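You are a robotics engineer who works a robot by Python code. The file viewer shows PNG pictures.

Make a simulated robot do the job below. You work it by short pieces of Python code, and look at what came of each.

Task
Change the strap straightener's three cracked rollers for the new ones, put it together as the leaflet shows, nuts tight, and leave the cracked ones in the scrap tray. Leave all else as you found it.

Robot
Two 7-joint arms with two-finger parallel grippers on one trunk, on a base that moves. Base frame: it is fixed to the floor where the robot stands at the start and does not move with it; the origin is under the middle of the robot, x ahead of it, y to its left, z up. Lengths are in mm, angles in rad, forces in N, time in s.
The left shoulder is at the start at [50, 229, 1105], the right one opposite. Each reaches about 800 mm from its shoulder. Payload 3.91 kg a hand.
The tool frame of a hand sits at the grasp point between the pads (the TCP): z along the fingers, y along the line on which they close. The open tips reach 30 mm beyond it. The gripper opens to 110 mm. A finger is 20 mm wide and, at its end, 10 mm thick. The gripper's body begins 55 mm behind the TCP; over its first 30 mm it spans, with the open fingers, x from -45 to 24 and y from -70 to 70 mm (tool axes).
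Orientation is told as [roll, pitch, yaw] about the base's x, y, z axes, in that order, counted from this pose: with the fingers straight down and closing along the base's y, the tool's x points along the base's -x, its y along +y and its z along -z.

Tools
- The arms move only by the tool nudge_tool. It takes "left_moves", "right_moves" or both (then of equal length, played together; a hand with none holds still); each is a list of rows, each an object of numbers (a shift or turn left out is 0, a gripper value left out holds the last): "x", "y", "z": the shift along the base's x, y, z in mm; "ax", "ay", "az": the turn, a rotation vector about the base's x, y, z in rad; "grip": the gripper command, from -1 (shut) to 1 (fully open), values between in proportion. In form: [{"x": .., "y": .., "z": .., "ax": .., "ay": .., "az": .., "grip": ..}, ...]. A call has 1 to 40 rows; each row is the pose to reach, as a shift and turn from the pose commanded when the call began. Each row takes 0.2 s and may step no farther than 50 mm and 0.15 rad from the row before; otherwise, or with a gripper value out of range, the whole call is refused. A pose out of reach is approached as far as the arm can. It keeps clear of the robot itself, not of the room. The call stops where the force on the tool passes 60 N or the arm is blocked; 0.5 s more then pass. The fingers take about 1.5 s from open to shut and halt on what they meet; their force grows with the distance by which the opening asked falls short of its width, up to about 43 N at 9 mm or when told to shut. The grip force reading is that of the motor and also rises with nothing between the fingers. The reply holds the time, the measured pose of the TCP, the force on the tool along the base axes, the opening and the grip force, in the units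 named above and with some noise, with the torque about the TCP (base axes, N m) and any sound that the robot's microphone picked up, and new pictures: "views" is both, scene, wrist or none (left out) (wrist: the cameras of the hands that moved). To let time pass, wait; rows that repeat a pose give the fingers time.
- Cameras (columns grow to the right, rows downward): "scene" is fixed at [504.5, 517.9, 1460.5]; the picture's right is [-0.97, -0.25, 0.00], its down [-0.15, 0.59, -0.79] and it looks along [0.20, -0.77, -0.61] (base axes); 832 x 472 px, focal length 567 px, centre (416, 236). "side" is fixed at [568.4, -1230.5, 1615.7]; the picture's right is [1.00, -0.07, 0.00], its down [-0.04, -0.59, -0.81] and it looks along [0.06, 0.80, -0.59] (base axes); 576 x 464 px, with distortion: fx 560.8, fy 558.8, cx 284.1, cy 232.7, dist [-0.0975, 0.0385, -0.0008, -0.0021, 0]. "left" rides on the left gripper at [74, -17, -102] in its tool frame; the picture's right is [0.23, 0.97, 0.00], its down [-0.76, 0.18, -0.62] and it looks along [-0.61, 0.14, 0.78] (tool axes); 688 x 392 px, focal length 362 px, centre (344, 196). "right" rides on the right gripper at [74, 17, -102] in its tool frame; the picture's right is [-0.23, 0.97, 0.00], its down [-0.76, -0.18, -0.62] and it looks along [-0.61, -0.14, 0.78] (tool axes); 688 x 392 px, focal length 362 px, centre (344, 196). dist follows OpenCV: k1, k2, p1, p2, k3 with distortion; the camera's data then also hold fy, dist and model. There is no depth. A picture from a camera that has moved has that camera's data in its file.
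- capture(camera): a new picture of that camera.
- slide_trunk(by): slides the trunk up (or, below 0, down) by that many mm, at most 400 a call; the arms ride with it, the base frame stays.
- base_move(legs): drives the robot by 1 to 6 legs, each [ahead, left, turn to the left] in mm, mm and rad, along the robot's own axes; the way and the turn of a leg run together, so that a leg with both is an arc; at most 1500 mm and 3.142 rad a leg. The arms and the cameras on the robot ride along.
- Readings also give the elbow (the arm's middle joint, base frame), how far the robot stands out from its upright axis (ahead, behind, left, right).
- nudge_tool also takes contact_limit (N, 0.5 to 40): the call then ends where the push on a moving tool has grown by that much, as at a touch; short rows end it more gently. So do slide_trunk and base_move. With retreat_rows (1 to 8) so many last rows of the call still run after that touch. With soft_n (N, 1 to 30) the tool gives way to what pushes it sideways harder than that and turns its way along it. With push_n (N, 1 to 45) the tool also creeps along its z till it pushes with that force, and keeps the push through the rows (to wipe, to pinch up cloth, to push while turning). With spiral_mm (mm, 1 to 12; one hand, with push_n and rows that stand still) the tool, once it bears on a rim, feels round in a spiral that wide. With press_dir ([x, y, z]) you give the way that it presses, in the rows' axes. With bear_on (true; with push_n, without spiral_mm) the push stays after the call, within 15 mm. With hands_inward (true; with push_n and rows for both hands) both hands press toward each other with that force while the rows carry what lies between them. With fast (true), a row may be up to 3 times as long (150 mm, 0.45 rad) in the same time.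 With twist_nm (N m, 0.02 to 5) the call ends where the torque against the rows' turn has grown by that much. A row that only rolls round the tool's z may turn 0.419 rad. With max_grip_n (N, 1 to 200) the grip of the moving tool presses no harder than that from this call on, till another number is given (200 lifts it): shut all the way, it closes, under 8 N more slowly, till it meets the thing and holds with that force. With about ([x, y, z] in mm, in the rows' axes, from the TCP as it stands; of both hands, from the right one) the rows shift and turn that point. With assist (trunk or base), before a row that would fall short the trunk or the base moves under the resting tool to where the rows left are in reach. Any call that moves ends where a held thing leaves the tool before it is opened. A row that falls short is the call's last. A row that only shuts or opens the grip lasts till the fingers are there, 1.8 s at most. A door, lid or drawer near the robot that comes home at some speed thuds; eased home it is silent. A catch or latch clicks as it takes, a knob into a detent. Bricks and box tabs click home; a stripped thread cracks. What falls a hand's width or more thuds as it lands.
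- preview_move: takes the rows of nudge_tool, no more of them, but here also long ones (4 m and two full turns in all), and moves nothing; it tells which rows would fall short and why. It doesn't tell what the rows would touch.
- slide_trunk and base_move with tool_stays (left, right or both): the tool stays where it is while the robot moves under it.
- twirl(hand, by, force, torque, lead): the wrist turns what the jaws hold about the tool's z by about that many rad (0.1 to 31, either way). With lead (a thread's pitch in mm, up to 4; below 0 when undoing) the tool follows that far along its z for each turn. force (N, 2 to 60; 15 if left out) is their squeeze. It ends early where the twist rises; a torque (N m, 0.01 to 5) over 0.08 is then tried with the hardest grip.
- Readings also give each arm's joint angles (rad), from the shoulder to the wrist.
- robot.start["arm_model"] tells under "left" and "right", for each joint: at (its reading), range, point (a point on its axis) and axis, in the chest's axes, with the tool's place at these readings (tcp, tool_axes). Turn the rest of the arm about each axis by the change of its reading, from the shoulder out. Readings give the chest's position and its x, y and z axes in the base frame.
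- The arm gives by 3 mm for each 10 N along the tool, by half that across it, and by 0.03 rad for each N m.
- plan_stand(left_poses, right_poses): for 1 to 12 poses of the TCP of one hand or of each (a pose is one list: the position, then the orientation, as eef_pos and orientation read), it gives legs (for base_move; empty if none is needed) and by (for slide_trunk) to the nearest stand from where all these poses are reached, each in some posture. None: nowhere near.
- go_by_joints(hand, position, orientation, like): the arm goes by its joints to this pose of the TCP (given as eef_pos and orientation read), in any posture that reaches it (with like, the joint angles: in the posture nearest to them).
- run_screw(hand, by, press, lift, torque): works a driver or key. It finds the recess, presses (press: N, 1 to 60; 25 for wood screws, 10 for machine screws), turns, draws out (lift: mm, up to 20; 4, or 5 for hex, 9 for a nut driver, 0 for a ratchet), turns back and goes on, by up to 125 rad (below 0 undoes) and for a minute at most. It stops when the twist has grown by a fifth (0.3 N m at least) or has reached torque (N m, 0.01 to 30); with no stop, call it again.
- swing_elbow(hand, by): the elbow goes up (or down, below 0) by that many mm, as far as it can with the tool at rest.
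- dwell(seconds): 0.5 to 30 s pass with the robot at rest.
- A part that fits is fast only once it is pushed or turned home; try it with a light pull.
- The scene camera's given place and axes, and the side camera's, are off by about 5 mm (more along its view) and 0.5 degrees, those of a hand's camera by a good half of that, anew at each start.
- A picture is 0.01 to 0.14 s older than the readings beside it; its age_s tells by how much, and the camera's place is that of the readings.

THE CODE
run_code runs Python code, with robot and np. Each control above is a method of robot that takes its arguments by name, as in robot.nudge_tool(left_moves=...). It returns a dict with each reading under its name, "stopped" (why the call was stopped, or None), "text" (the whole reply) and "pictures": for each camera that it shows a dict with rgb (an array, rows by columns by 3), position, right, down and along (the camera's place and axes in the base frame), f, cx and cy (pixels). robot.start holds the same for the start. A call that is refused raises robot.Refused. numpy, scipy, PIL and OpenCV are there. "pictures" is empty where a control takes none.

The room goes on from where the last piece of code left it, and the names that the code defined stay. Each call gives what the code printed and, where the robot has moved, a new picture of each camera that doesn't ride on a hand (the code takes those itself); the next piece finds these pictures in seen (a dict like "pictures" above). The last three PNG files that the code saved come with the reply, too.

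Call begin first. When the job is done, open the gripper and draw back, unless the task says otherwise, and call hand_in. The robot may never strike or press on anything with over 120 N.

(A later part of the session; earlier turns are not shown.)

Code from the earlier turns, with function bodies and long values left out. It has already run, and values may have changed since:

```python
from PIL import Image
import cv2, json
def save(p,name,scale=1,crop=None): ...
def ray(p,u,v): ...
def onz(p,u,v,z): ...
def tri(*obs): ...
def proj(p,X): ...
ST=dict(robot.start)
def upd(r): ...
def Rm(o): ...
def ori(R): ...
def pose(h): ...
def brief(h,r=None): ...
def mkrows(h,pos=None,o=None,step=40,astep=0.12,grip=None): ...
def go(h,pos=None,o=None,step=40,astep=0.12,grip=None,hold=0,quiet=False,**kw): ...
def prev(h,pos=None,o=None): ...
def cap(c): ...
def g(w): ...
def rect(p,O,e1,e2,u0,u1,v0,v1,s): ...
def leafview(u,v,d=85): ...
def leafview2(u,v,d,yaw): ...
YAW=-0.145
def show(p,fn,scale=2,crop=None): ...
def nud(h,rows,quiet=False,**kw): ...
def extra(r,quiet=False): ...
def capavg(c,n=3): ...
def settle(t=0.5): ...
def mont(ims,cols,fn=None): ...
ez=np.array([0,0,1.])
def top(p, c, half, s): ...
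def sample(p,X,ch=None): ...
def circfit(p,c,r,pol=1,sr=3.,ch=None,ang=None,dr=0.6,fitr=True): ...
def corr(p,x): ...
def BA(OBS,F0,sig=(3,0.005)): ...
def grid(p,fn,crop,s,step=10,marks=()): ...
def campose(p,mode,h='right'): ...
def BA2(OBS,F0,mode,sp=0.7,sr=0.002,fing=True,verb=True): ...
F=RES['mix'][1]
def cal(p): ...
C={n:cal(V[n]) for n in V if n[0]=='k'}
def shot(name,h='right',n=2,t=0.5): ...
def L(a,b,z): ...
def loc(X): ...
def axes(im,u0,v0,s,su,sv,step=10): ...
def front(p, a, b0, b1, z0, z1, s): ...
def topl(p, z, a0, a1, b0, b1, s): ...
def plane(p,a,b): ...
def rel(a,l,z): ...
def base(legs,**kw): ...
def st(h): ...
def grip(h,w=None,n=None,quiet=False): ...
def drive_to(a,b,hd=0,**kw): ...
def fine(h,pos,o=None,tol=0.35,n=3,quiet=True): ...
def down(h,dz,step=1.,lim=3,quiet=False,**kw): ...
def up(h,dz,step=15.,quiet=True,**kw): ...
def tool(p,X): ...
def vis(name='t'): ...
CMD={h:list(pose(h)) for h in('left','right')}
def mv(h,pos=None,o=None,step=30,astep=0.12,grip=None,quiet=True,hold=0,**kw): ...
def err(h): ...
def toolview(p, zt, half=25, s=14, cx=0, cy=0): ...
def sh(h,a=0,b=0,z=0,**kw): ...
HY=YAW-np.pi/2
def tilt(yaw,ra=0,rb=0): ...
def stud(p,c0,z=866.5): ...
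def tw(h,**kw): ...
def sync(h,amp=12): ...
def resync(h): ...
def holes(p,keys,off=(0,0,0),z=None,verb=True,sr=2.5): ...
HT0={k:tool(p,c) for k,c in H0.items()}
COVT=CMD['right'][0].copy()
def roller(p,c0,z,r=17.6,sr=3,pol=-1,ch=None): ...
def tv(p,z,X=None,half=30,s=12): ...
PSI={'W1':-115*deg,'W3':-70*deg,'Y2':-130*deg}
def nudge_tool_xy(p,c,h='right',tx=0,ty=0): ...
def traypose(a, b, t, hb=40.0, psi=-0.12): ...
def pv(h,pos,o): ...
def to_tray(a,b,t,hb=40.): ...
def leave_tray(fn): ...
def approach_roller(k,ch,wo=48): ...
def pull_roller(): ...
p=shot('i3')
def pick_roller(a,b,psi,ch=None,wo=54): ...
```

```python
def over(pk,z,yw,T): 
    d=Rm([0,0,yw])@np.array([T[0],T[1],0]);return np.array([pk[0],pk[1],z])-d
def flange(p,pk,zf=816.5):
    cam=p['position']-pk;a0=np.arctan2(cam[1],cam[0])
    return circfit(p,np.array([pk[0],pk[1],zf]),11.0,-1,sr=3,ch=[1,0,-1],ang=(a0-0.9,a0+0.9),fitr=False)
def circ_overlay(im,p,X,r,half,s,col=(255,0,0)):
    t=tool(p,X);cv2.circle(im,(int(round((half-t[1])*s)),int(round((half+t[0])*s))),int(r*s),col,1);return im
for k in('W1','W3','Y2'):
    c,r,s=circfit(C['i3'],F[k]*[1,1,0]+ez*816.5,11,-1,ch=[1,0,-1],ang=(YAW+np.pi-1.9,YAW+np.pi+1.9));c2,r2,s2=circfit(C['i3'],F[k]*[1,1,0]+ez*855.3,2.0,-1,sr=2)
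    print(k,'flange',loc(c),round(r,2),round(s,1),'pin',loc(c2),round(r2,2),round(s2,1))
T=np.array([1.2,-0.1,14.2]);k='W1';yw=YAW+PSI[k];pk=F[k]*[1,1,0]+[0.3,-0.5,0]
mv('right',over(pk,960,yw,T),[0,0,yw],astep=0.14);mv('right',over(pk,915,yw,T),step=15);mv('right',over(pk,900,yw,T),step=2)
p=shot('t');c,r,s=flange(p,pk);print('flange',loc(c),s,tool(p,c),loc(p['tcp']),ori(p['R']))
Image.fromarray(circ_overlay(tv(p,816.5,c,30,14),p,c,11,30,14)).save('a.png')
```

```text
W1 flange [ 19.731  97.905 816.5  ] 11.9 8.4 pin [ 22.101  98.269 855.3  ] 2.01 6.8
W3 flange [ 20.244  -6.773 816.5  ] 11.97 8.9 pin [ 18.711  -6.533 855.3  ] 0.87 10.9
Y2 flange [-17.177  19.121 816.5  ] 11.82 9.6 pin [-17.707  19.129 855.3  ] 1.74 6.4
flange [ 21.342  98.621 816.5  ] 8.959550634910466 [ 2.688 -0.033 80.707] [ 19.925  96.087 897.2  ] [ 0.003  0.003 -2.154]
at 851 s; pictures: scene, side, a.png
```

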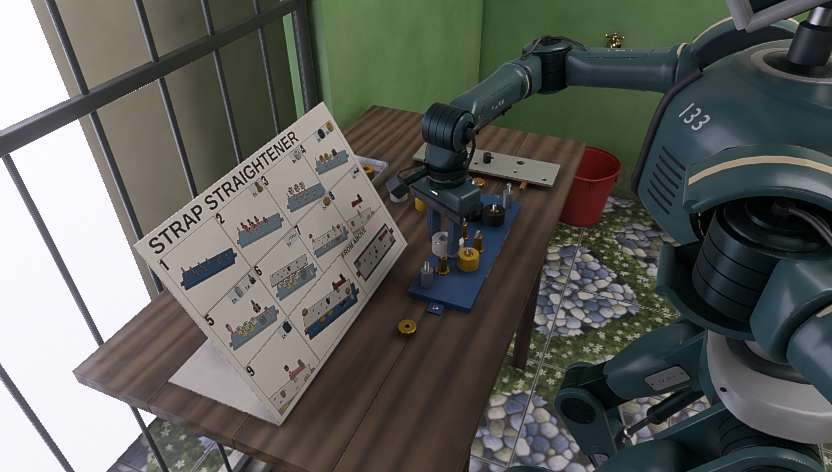

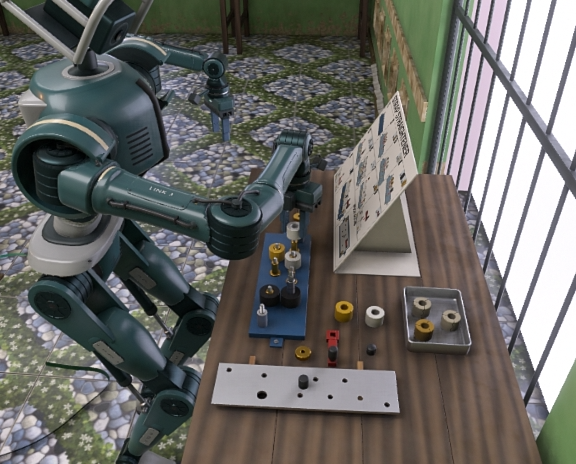

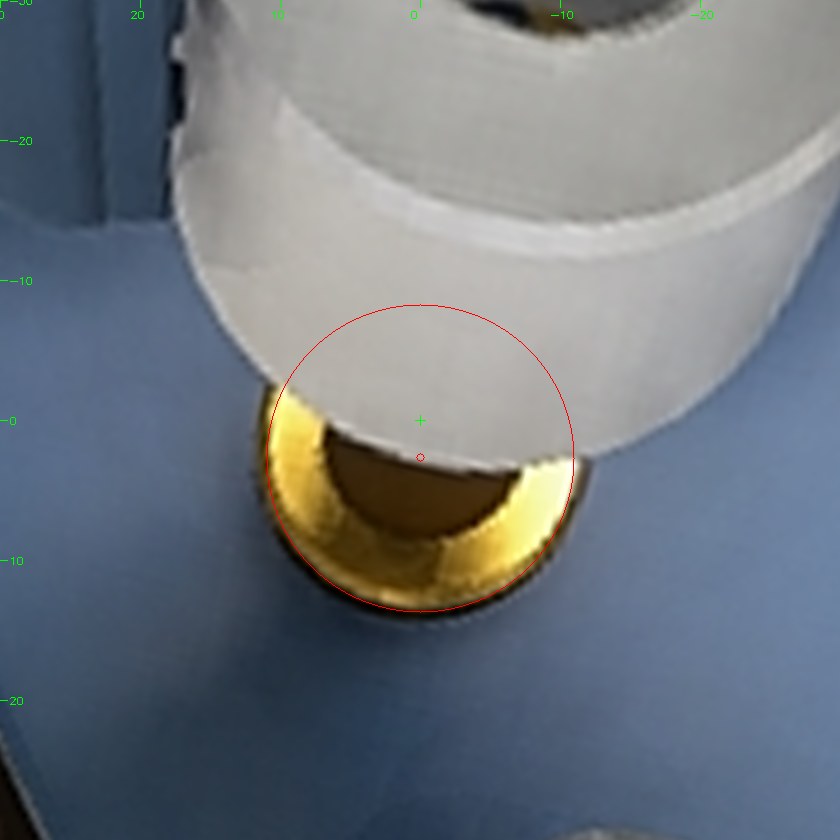

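```python
def flange(p,pk,zf=815.5):
    cam=p['position']-pk;a0=np.arctan2(cam[1],cam[0])
    return circfit(p,np.array([pk[0],pk[1],zf]),11.9,-1,sr=3,ch=[1,0,-1],ang=(a0-0.8,a0+0.8),fitr=False)
sh('right',z=-12,step=1.5,contact_limit=3);p=shot('j1');c,r,s=flange(p,pk);print('flange',s,tool(p,c),loc(p['tcp']),ST['right_mean force'])
sh('right',z=-14,step=1,contact_limit=3,quiet=False);p=shot('j2');print(loc(p['tcp']),ST['right_mean force'])
mont([grid(C[n],None,(270,40,420,220),4,20) for n in('j1','j2')],2,'a.png');
```

```text
flange 8.625076704267428 [ 1.431 -0.429 70.604] [ 19.898  95.578 886.1  ] [0.22, -0.28, 0.21]
right t 856.5 pos [658.2, -219.5, 874.6] ori [0.003, 0.001, -2.152] F [0.4, -0.9, -1.1] M [-0.01, -0.01, -0.01] w 34.2 gf 21.0 STOP: None
   >> right joints allow a turn about the tool's z of: [2.793, -3.142]
[ 19.486  96.326 874.7  ] [0.15, 0.19, -0.29]
at 857 s; pictures: scene, side, a.png
```

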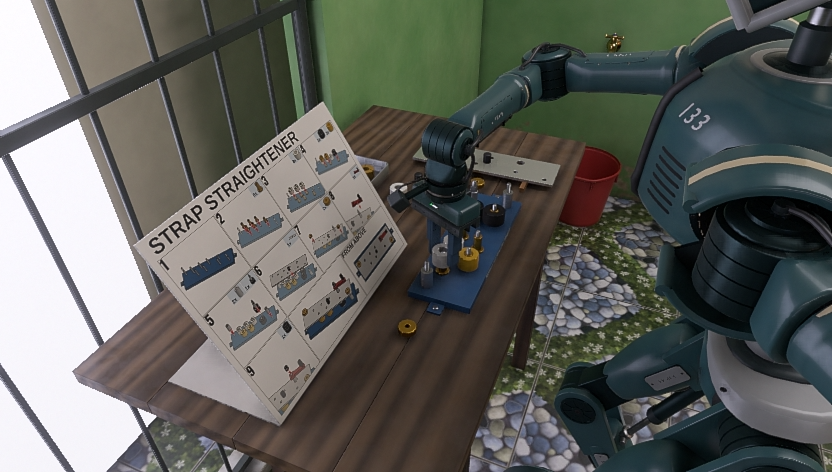

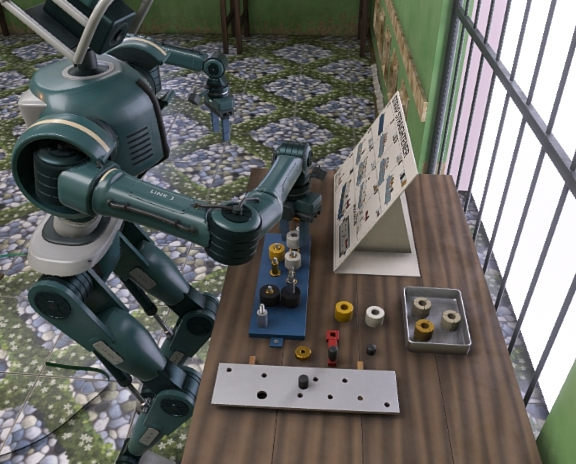

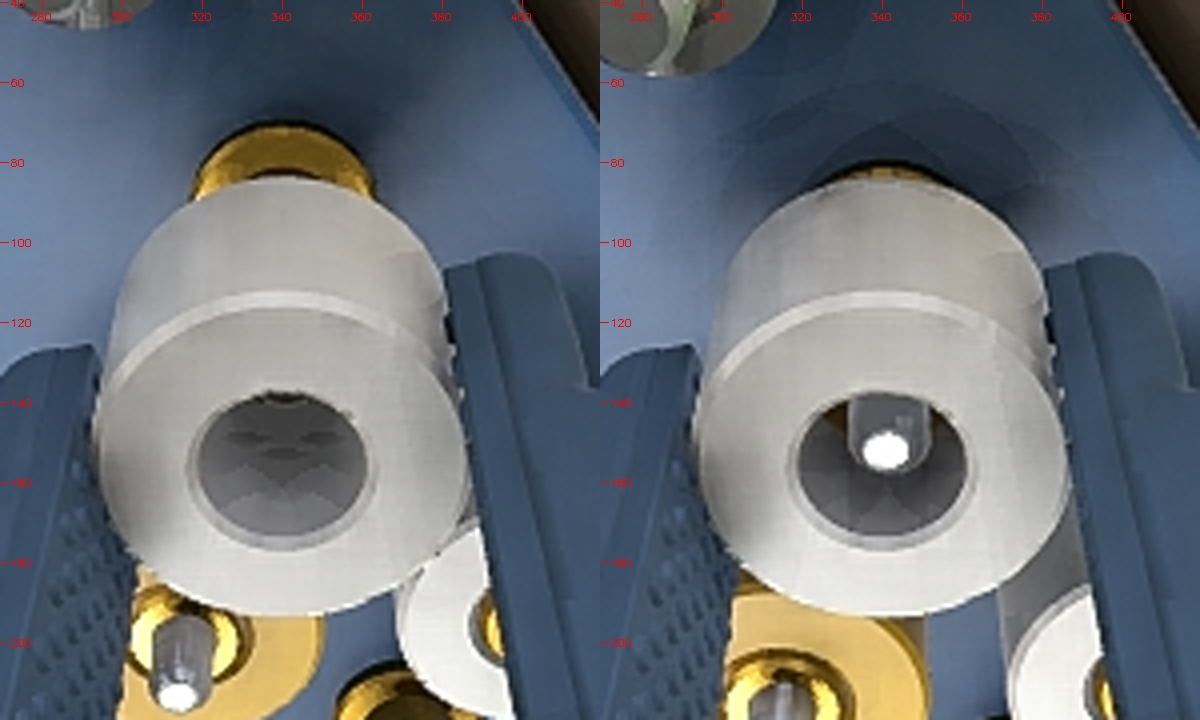

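```python
def seat_release(wo=44):
    sh('right',z=-22,step=1,contact_limit=3,quiet=False);p=shot('j3');print('seated at',loc(p['tcp']),ST['right_mean force'])
    assert p['tcp'][2]<860.5
    grip('right',wo,quiet=True);sh('right',z=36,step=4,contact_limit=4);p=shot('j4')
    mont([grid(C[n],None,(270,40,420,220),4,20) for n in('j3','j4')],2,'b.png')
    sh('right',z=75,step=25)
seat_release()
mv('right',L(60,-50,965),[0,0,YAW-0.5],astep=0.14)
T=pick_roller(195,-100,-0.1)
```

```text
right t 861.3 pos [658.0, -219.4, 856.7] ori [0.003, 0.001, -2.152] F [-0.3, -0.5, 0.3] M [0.01, -0.03, 0.02] w 34.2 gf 21.6 STOP: stopped in row 19 (right hand): the force on the tool changed by as much as was asked; the commanded pose now lies on the row's line, as far along as the tool got
   >> right joints allow a turn about the tool's z of: [2.967, -3.142] | stopped in row 19 (right hand): the force on the tool changed by as much as was asked; the commanded pose now lies on the row's line, as far along as the tool got
seated at [ 19.288  96.298 856.7  ] [-0.15, -0.08, 0.07]
[ 194.825 -101.343  825.   ] 18.01 11.9 [-2.591 -0.206 60.111]
[194.326 -99.897 825.   ] 17.92 11.5 [ 1.893 -0.219 13.094] [196.194 -99.9   838.1  ] [ 0.002 -0.003 -0.247]
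right t 878.6 pos [802.7, -439.7, 838.5] ori [0.002, -0.002, -0.245] F [-0.4, -0.1, 0.3] M [0.01, 0.0, 0.01] w 34.9 gf 21.3 STOP: None
   >> right joints allow a turn about the tool's z of: [5.585, -0.349]
held bore [ 0.156  0.146 13.499] 7.994176090943295 10.58879663095727
at 882 s; pictures: scene, side, b.png, a.png
```

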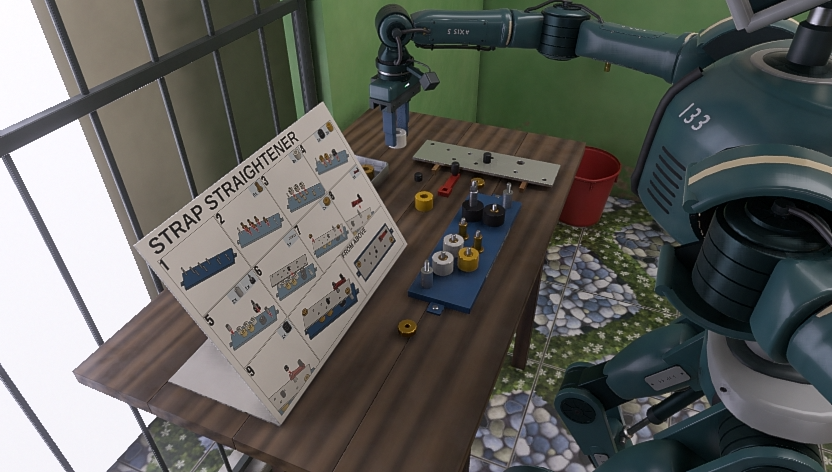

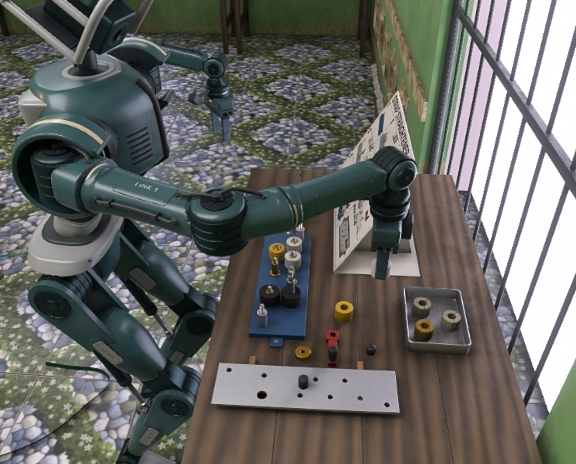

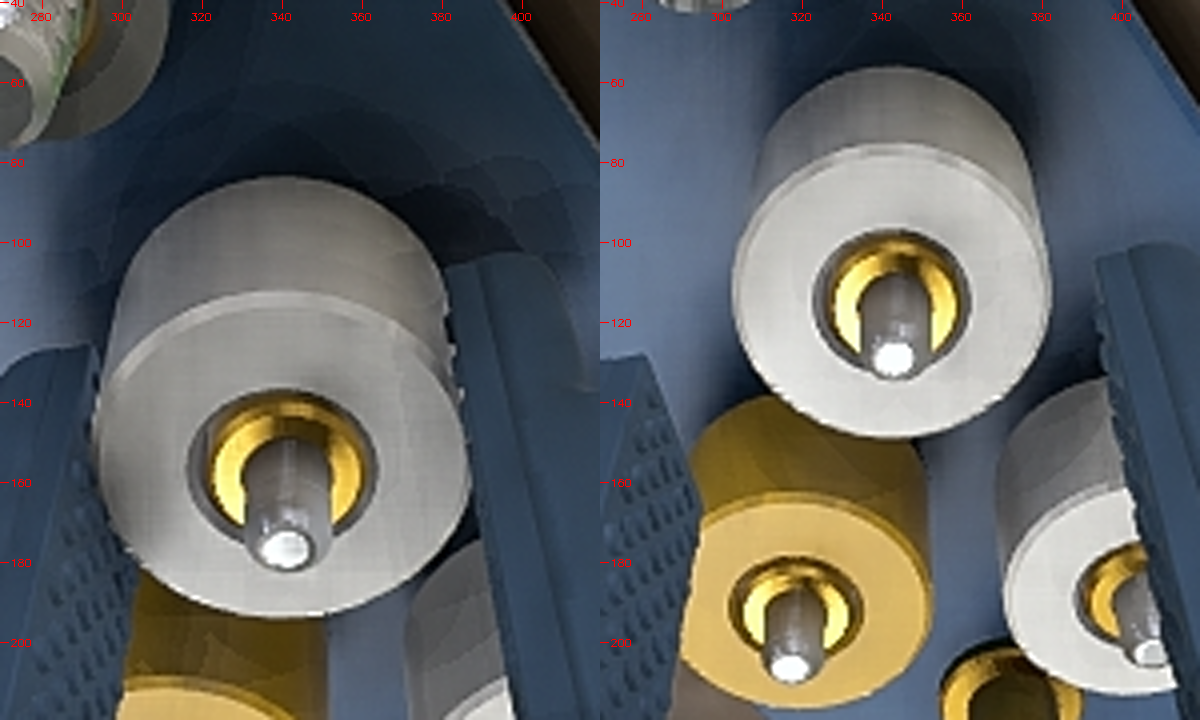

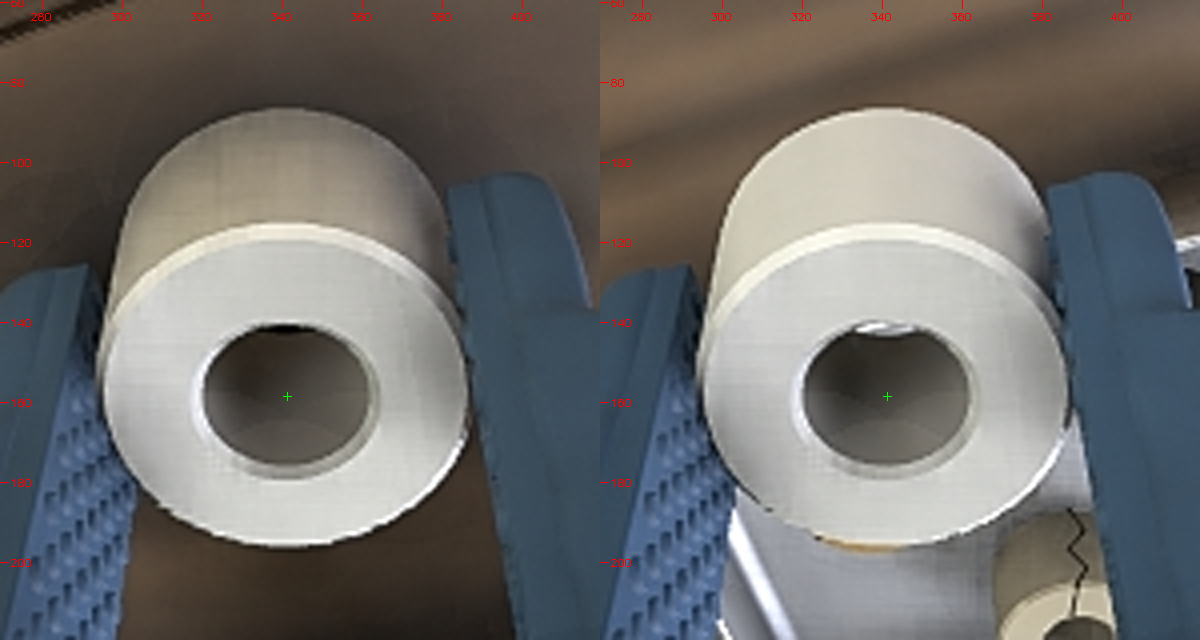

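```python
def start_insert(k,T,psi):
    yw=YAW+psi;pk=F[k]*[1,1,0]+[0.3,-0.5,0]
    mv('right',over(pk,962,yw,T),[0,0,yw],astep=0.14);mv('right',over(pk,915,yw,T),step=15);mv('right',over(pk,900,yw,T),step=2,contact_limit=3)
    for z in (-12,0):
        p=shot('j0');c,r,s=flange(p,pk);t=tool(p,c);print('flange',round(s,1),t,'vs',T,loc(p['tcp']),ori(p['R']))
        assert s>4 and np.linalg.norm(t[:2]-T[:2])<3.2
        if np.linalg.norm(t[:2]-T[:2])>0.9: nudge_tool_xy(p,c,tx=T[0],ty=T[1]);print('corrected')
        if z: sh('right',z=z,step=1.5,contact_limit=3)
    shot('j1');sh('right',z=-14,step=1,contact_limit=3,quiet=False);p=shot('j2');print(loc(p['tcp']),ST['right_mean force'])
    mont([grid(C[n],None,(270,40,420,220),4,20) for n in('j1','j2')],2,'a.png')
T=T+[0.3,0,0];start_insert('W3',T,PSI['W3'])
```

```text
flange 9.6 [ 0.92   1.15  82.901] vs [ 0.456  0.146 13.499] [ 19.359  -8.694 898.4  ] [ 0.003 -0.004 -1.367]
corrected
flange 9.4 [-0.748 -1.041 72.701] vs [ 0.456  0.146 13.499] [ 21.59   -7.358 888.2  ] [ 0.003 -0.004 -1.368]
corrected
right t 895.2 pos [643.1, -322.4, 874.9] ori [0.004, -0.004, -1.367] F [-0.4, 0.6, 0.6] M [-0.01, 0.0, 0.02] w 34.4 gf 20.6 STOP: None
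   >> right joints allow a turn about the tool's z of: [3.84, -2.269]
[ 19.512  -7.661 874.8  ] [-0.14, 0.07, 0.01]
at 896 s; pictures: scene, side, a.png
```

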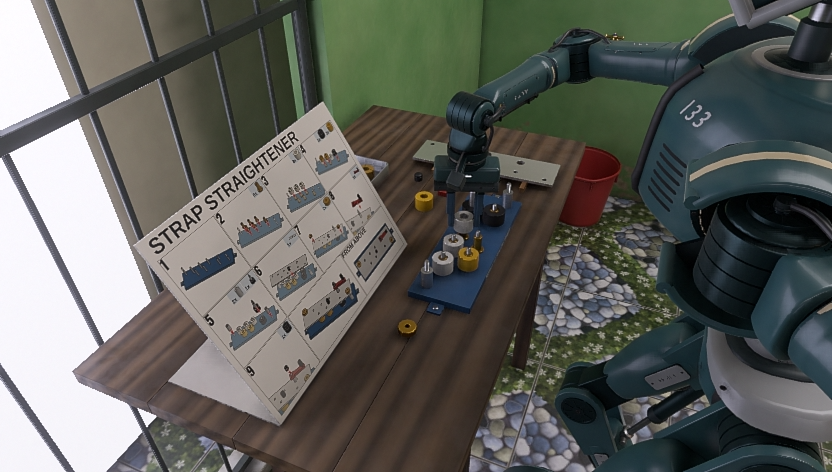

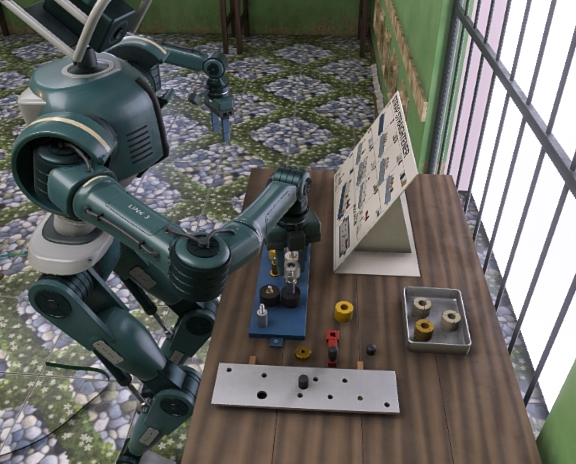

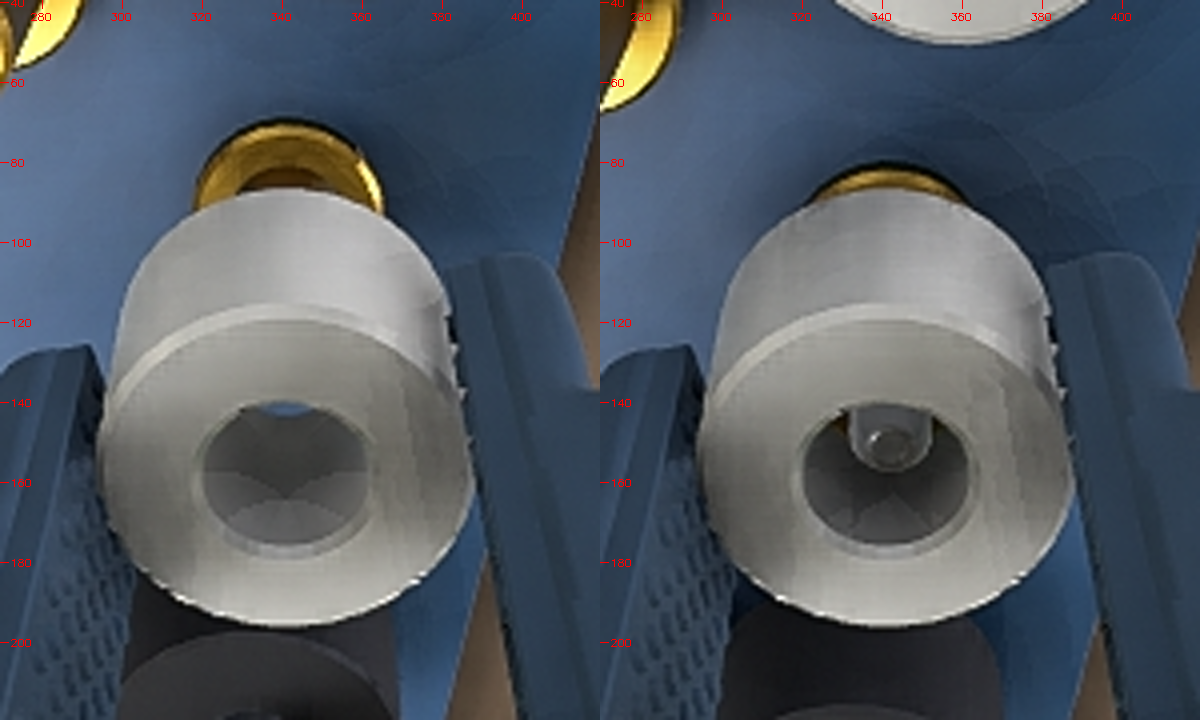

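```python
seat_release()
T=pick_roller(132.6,-91,-0.1,ch=[1,0,-1])
```

```text
right t 897.6 pos [643.9, -324.1, 867.9] ori [0.004, -0.004, -1.367] F [0.0, 0.5, 0.1] M [0.05, -0.04, -0.01] w 34.4 gf 20.9 STOP: stopped in row 7 (right hand): the force on the tool changed by as much as was asked; the commanded pose now lies on the row's line, as far along as the tool got
   >> right joints allow a turn about the tool's z of: [3.84, -2.269] | stopped in row 7 (right hand): the force on the tool changed by as much as was asked; the commanded pose now lies on the row's line, as far along as the tool got
seated at [ 20.549  -9.228 868.1  ] [-0.16, 0.34, -0.56]
Traceback (most recent call last):
  File "code77", line 2, in <module>
    seat_release()
    ~~~~~~~~~~~~^^
  File "code75", line 4, in seat_release
    assert p['tcp'][2]<860.5
           ^^^^^^^^^^^^^^^^^
AssertionError
at 898 s; pictures: scene, side
```

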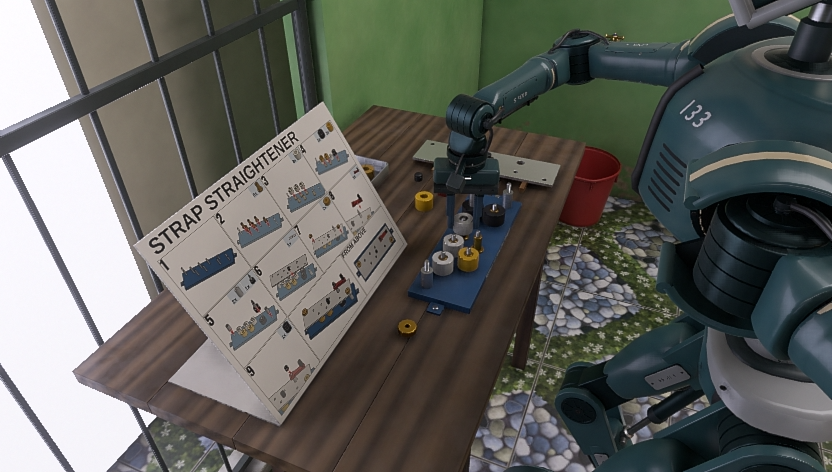

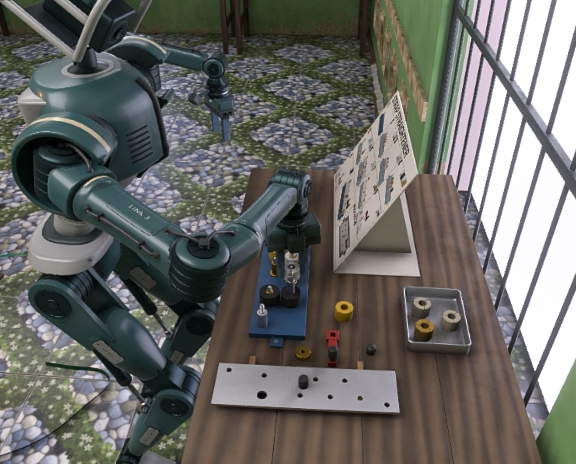

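```python
grid(C['j3'],'c.png',(270,40,420,220),4,20)
sh('right',b=1.0,z=-1.5,step=1,contact_limit=3,quiet=False)
sh('right',z=-14,step=1,contact_limit=3,quiet=False);p=shot('j3');print(loc(p['tcp']),ST['right_mean force'])
grid(p,'a.png',(270,40,420,220),4,20);
```

```text
right t 899.0 pos [643.6, -321.7, 868.6] ori [0.004, -0.004, -1.367] F [0.0, 0.0, -0.7] M [0.0, 0.01, -0.02] w 34.4 gf 21.1 STOP: None
   >> right joints allow a turn about the tool's z of: [3.84, -2.269]
right t 902.2 pos [643.4, -322.1, 856.5] ori [0.004, -0.004, -1.367] F [0.4, 0.7, 0.5] M [-0.03, 0.0, -0.02] w 34.4 gf 20.9 STOP: stopped in row 14 (right hand): the force on the tool changed by as much as was asked; the commanded pose now lies on the row's line, as far along as the tool got
   >> right joints allow a turn about the tool's z of: [3.84, -2.269] | stopped in row 14 (right hand): the force on the tool changed by as much as was asked; the commanded pose now lies on the row's line, as far along as the tool got
[ 19.357  -7.987 856.2  ] [0.03, -0.34, 0.01]
at 903 s; pictures: scene, side, c.png, a.png
```

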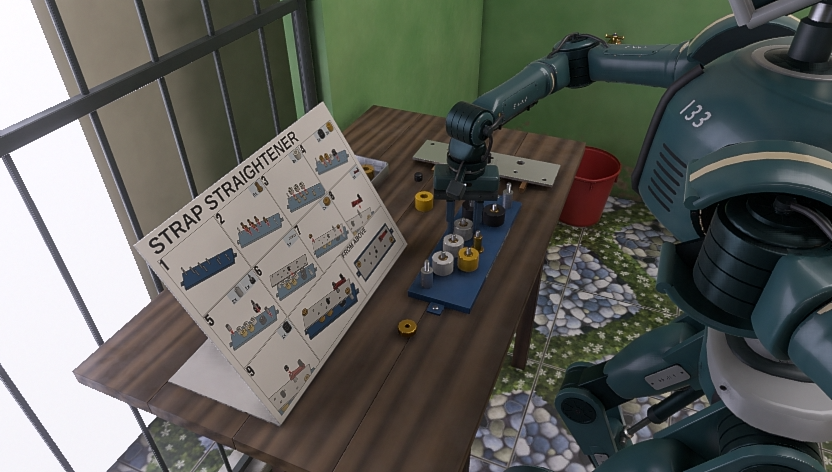

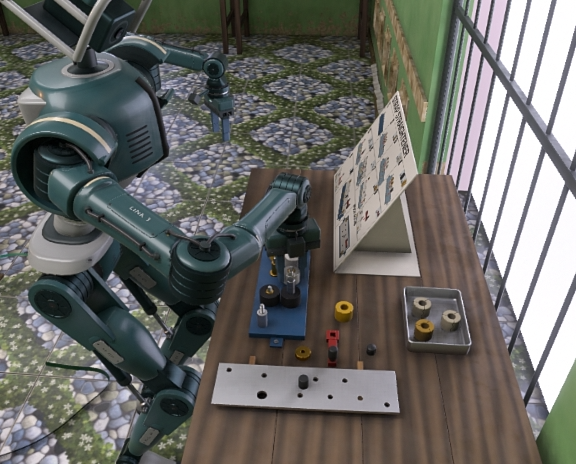

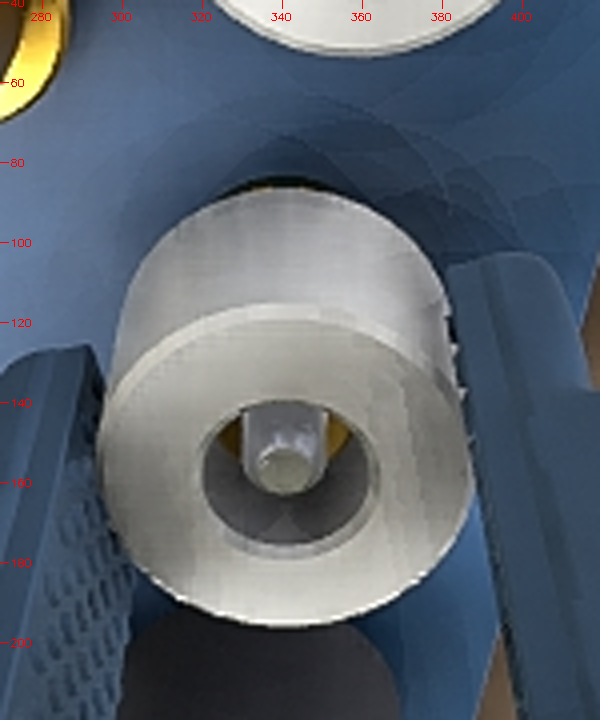

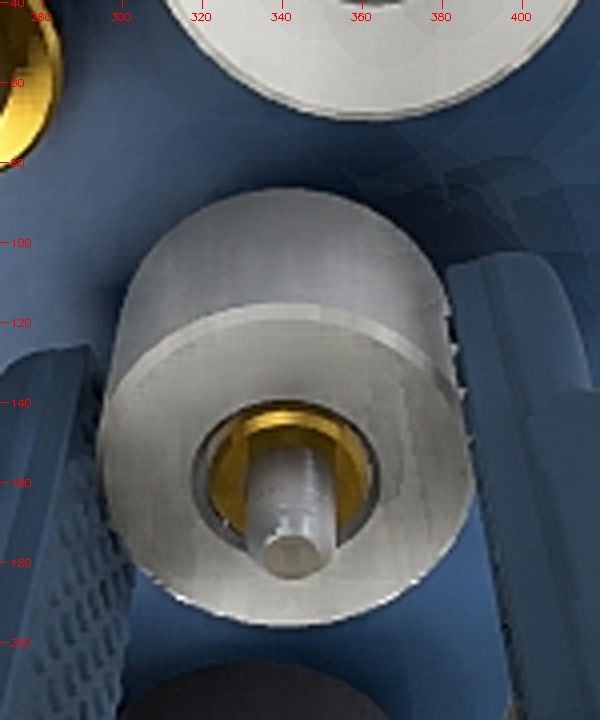

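```python
grip('right',44,quiet=True);sh('right',z=36,step=4,contact_limit=4);p=shot('j4');grid(p,'b.png',(240,20,450,220),4,20);sh('right',z=75,step=25)
T=pick_roller(132.6,-91,-0.1,ch=[1,0,-1])
```

```text
[132.907 -89.68  825.   ] 17.92 8.6 [-1.053 -0.84  61.297]
[133.484 -90.407 825.   ] 17.93 8.4 [-0.635  1.202 13.704] [132.726 -91.583 838.7  ] [ 0.004  0.001 -0.254]
right t 917.5 pos [743.4, -420.6, 839.9] ori [0.003, 0.0, -0.244] F [0.7, -0.8, 0.3] M [0.03, 0.01, 0.0] w 34.9 gf 20.2 STOP: None
   >> right joints allow a turn about the tool's z of: [5.411, -0.698]
held bore [-0.181  0.162 14.9  ] 8.044876698963037 8.49429416790512
at 921 s; pictures: scene, side, b.png, a.png
```

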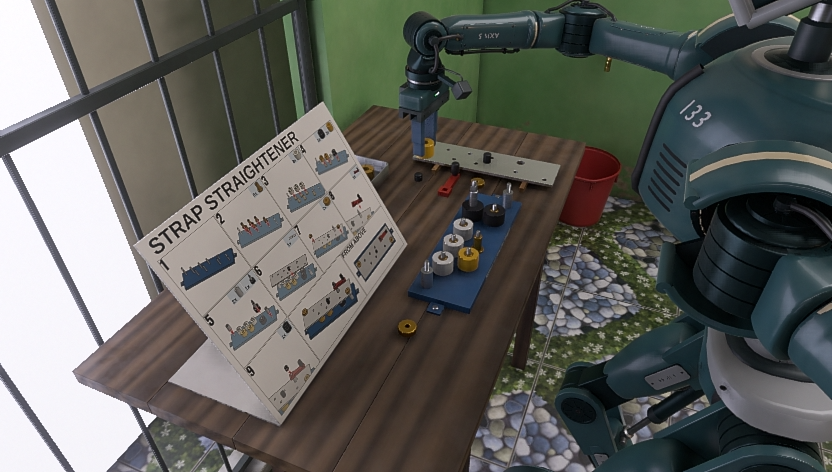

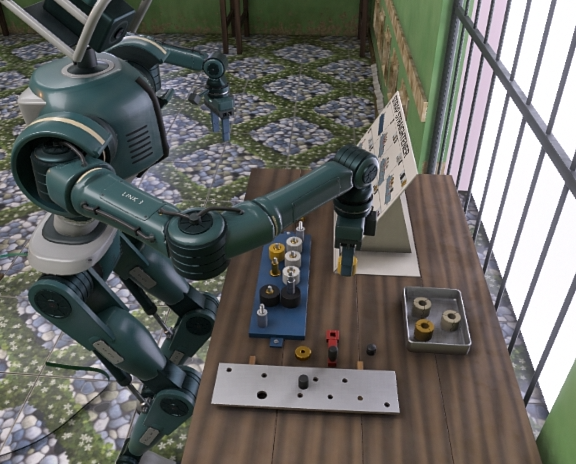

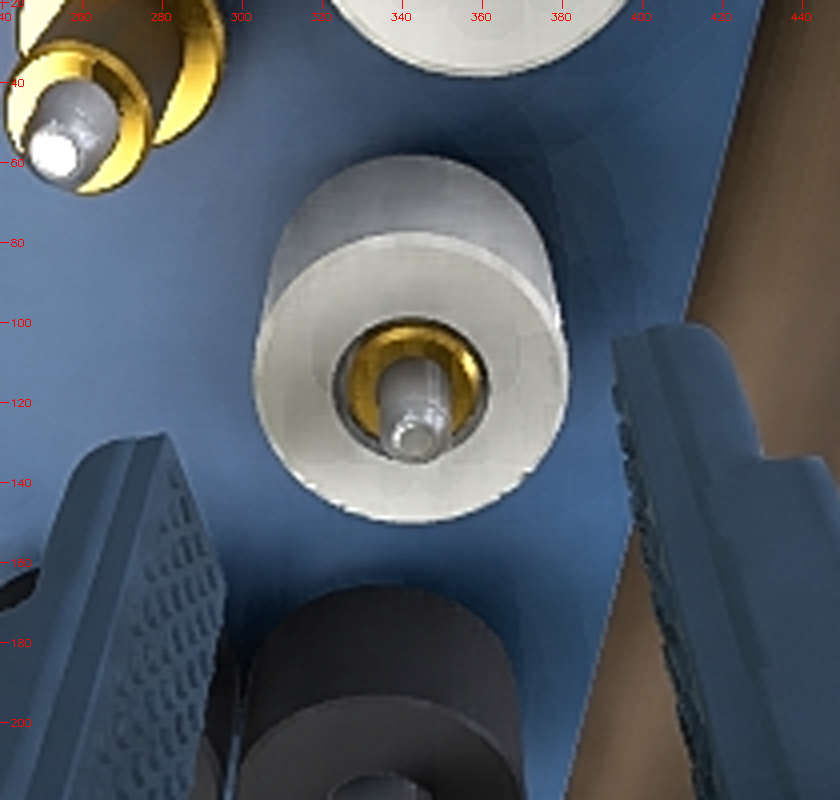

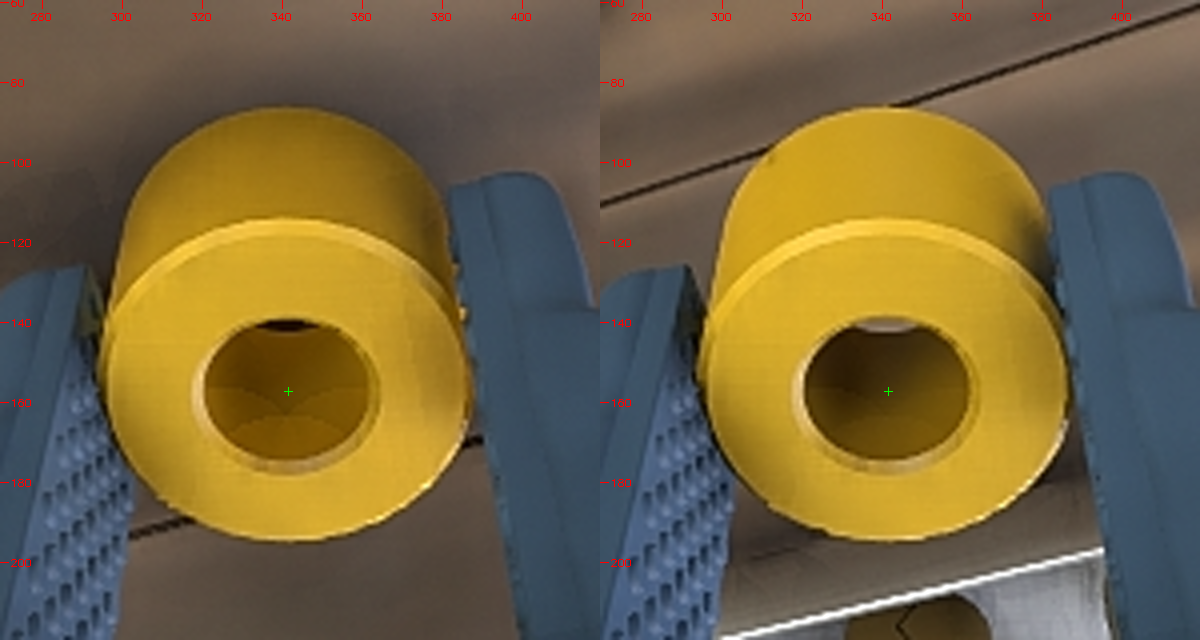

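```python
T=T+[0.3,0,0];start_insert('Y2',T,0.0)
```

```text
flange 10.4 [ 0.339 -1.568 83.9  ] vs [ 0.119  0.162 14.9  ] [-16.003  21.008 899.4  ] [-0.    -0.004 -0.144]
corrected
flange 9.7 [-1.03   1.243 72.406] vs [ 0.119  0.162 14.9  ] [-17.475  16.549 887.9  ] [ 0.    -0.005 -0.146]
corrected
right t 933.9 pos [610.8, -292.3, 873.1] ori [0.004, -0.003, -0.144] F [0.8, 0.4, 0.8] M [0.01, 0.04, -0.02] w 34.9 gf 21.0 STOP: None
   >> right joints allow a turn about the tool's z of: [4.887, -1.222]
[-16.897  17.441 873.   ] [-0.04, 0.44, -0.01]
at 934 s; pictures: scene, side, a.png
```

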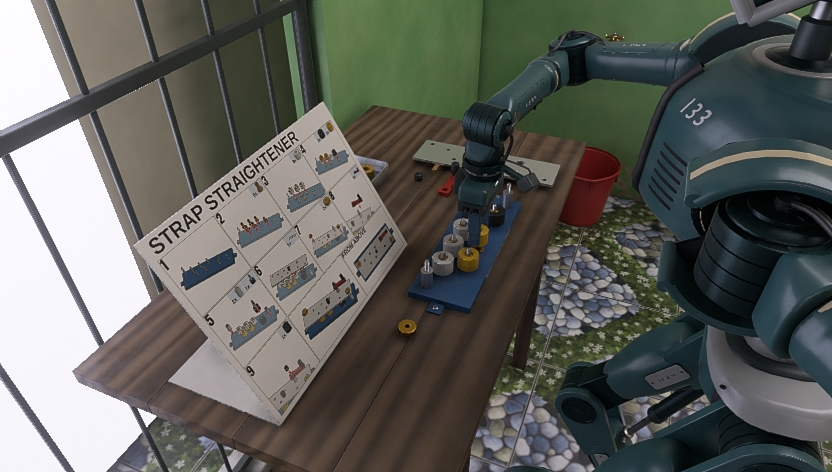

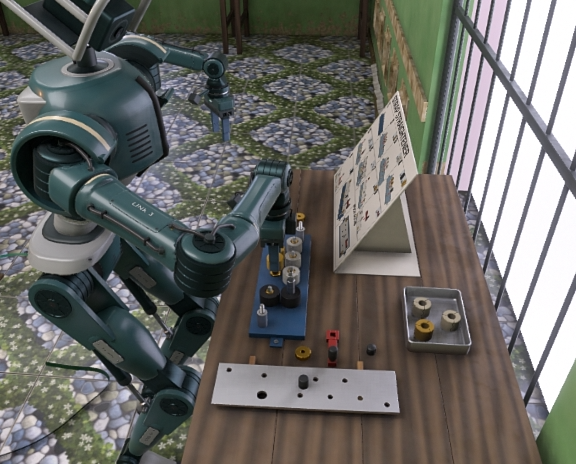

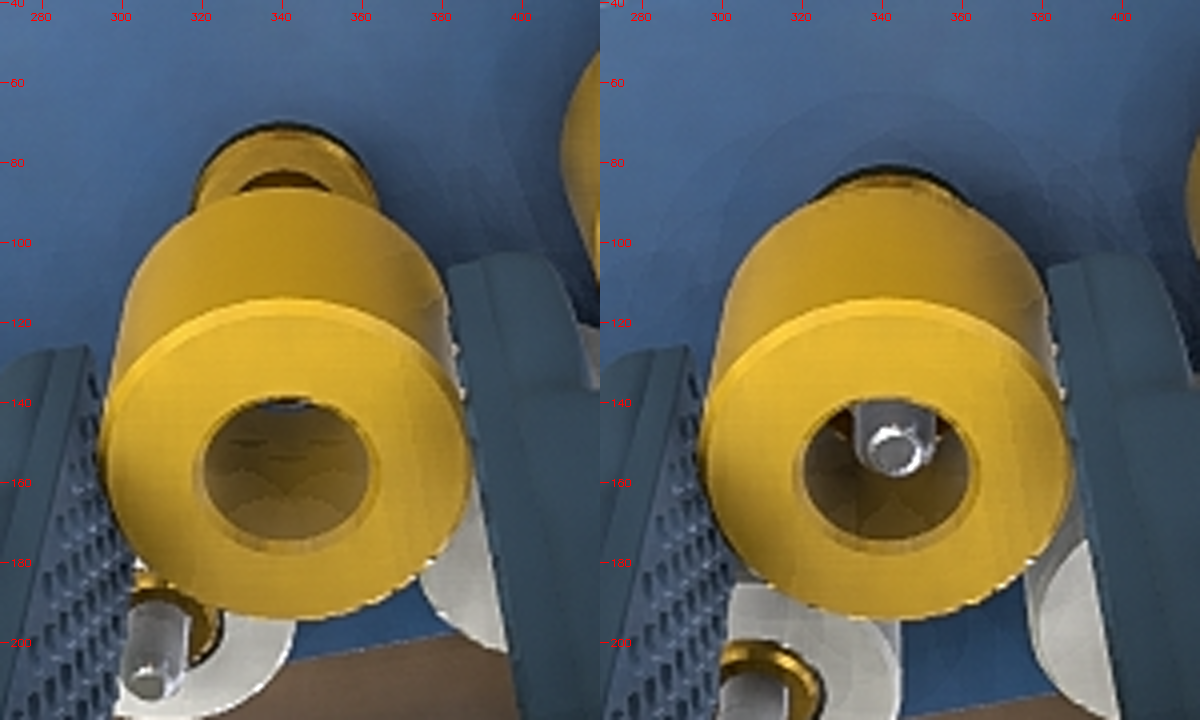

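```python
sh('right',b=0.5)
seat_release(41)
mv('right',L(0,20,950),[0,0,YAW],grip=g(110));p=shot('i4');save(p,'a.png',2,(0,0,688,280))
```

```text
right t 939.1 pos [610.6, -291.2, 857.9] ori [0.003, -0.003, -0.145] F [-0.2, 0.8, 0.0] M [0.03, 0.03, 0.02] w 34.9 gf 20.9 STOP: stopped in row 18 (right hand): the force on the tool changed by as much as was asked; the commanded pose now lies on the row's line, as far along as the tool got
   >> right joints allow a turn about the tool's z of: [5.061, -1.222] | stopped in row 18 (right hand): the force on the tool changed by as much as was asked; the commanded pose now lies on the row's line, as far along as the tool got
seated at [-17.254  18.501 857.9  ] [-0.14, 0.05, 0.27]
at 946 s; pictures: scene, side, b.png, a.png
```

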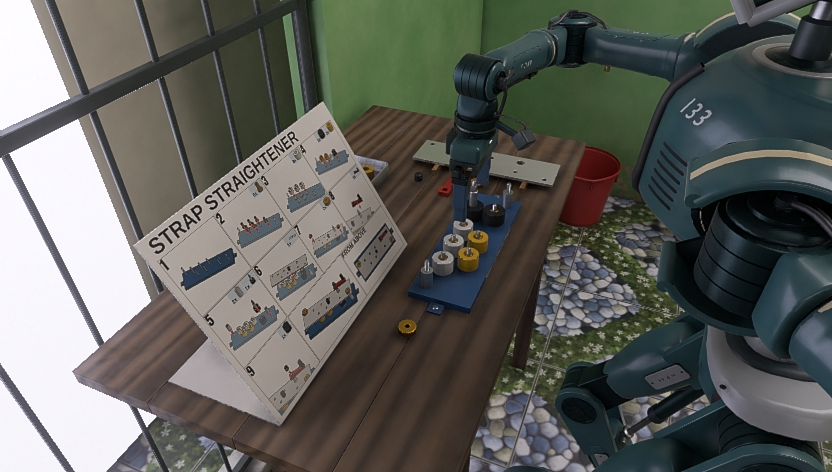

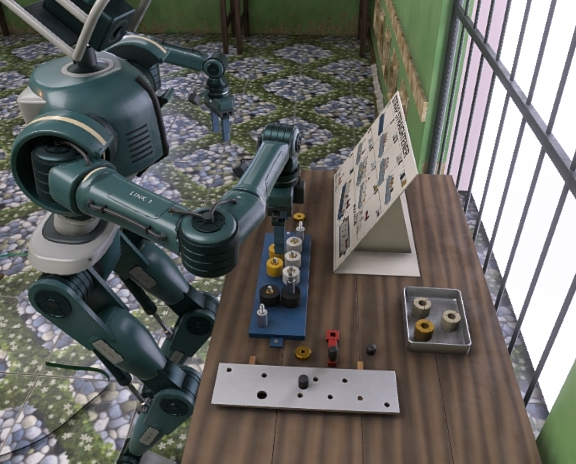

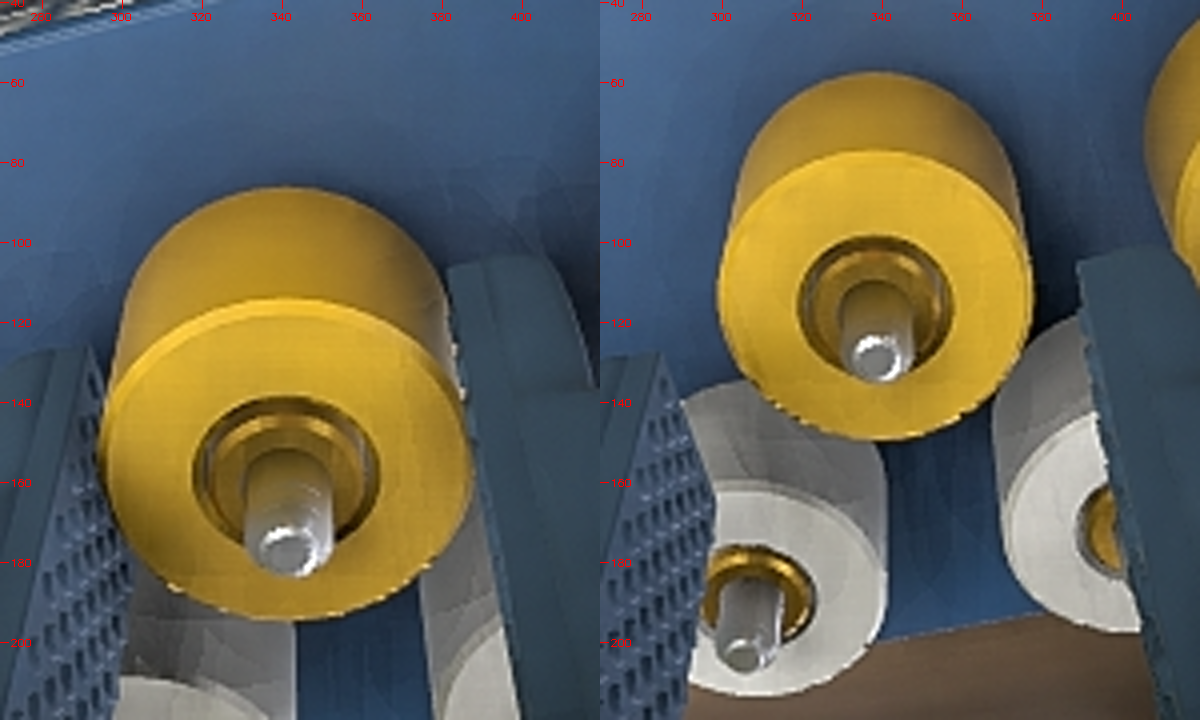

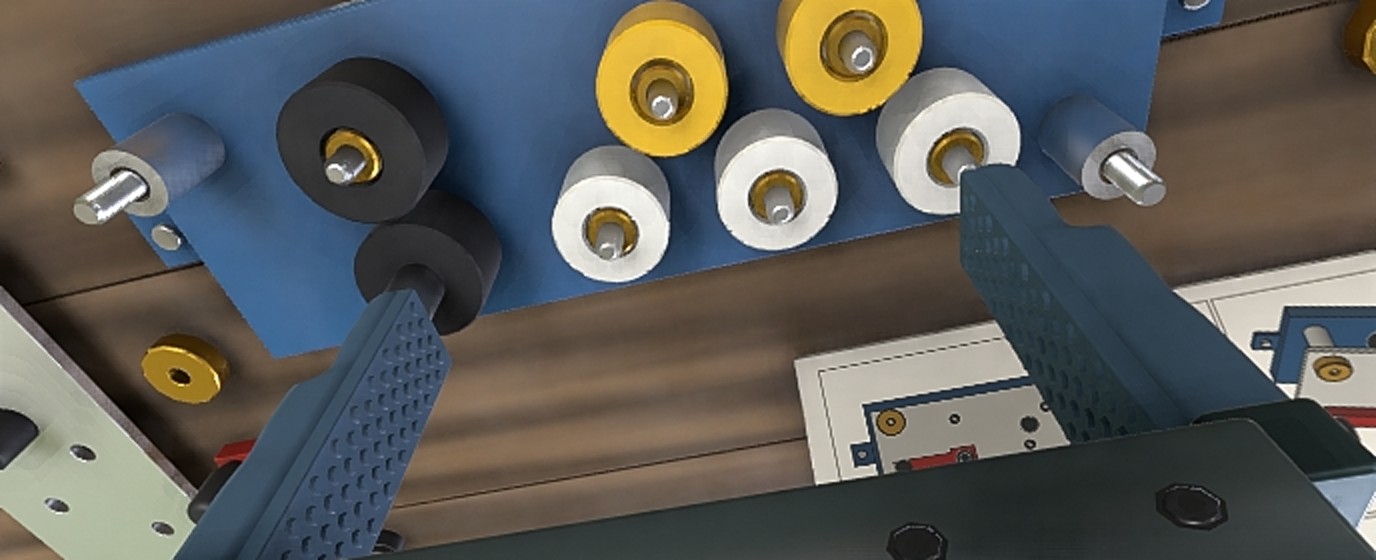

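```python
def plate_fit(p,zt,ref=None,verb=True,sr=3.5):
    ref=ref or HT0;A=[];B=[]
    for k,t in ref.items():
        X=p['tcp']+p['R']@np.array([t[0],t[1],zt]);c,r,s=circfit(p,X,5.05,1,sr=sr);tt=tool(p,c)
        if verb: print('  ',k,tt[:2]-t[:2],round(r,2),round(s,1))
        if s>5 and abs(r-5.05)<0.35: A.append(t[:2]);B.append(tt[:2])
    A=np.array(A);B=np.array(B);a=A-A.mean(0);b=B-B.mean(0)
    th=np.arctan2((a[:,0]*b[:,1]-a[:,1]*b[:,0]).sum(),(a*b).sum());Rr=np.array([[np.cos(th),-np.sin(th)],[np.sin(th),np.cos(th)]])
    d=B.mean(0)-Rr@A.mean(0);print('plate shift',d,'turn about tool z',round(th*1000,1),'mrad; scale',round(np.sqrt((b*b).sum()/(a*a).sum()),4),'n',len(A))
    return d,th
mv('right',COVT*[1,1,0]+ez*965,[0,0,HY],grip=g(34),astep=0.14);mv('right',COVT+ez*36,step=20);mv('right',COVT+ez*28,step=3)
p=shot('t');print(loc(p['tcp']),ori(p['R']));d,th=plate_fit(p,p['tcp'][2]-815.3)
assert np.linalg.norm(d)<3.5
mv('right',COVT+ez*1.5,step=3,contact_limit=4)
p=shot('q0');print(loc(p['tcp']),ori(p['R']));d,th=plate_fit(p,p['tcp'][2]-815.3);save(p,'a.png',2,(0,0,688,280))
```

```text
[  59.096 -285.659  875.5  ] [-0.001 -0.005 -1.722]
   K [-0.707 -1.44 ] 5.08 14.7
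   Y2 [ 0.315 -0.239] 4.96 10.3
   W2 [0.488 0.254] 4.9 12.2
   W1 [0.896 0.876] 4.89 11.2
   Y1 [1.313 0.071] 4.83 11.4
plate shift [ 0.039 -0.084] turn about tool z -12.5 mrad; scale 1.0105 n 5
[  60.613 -287.054  849.5  ] [ 0.002 -0.005 -1.724]
   K [ 0.514 -1.47 ] 5.08 14.6
   Y2 [ 1.787 -0.337] 4.84 8.0
   W2 [ 1.81  -0.154] 4.87 11.4
   W1 [2.154 0.296] 4.9 10.7
   Y1 [ 2.504 -0.334] 4.82 11.0
plate shift [ 1.358 -0.389] turn about tool z -11.7 mrad; scale 1.0076 n 5
at 955 s; pictures: scene, side, a.png
```

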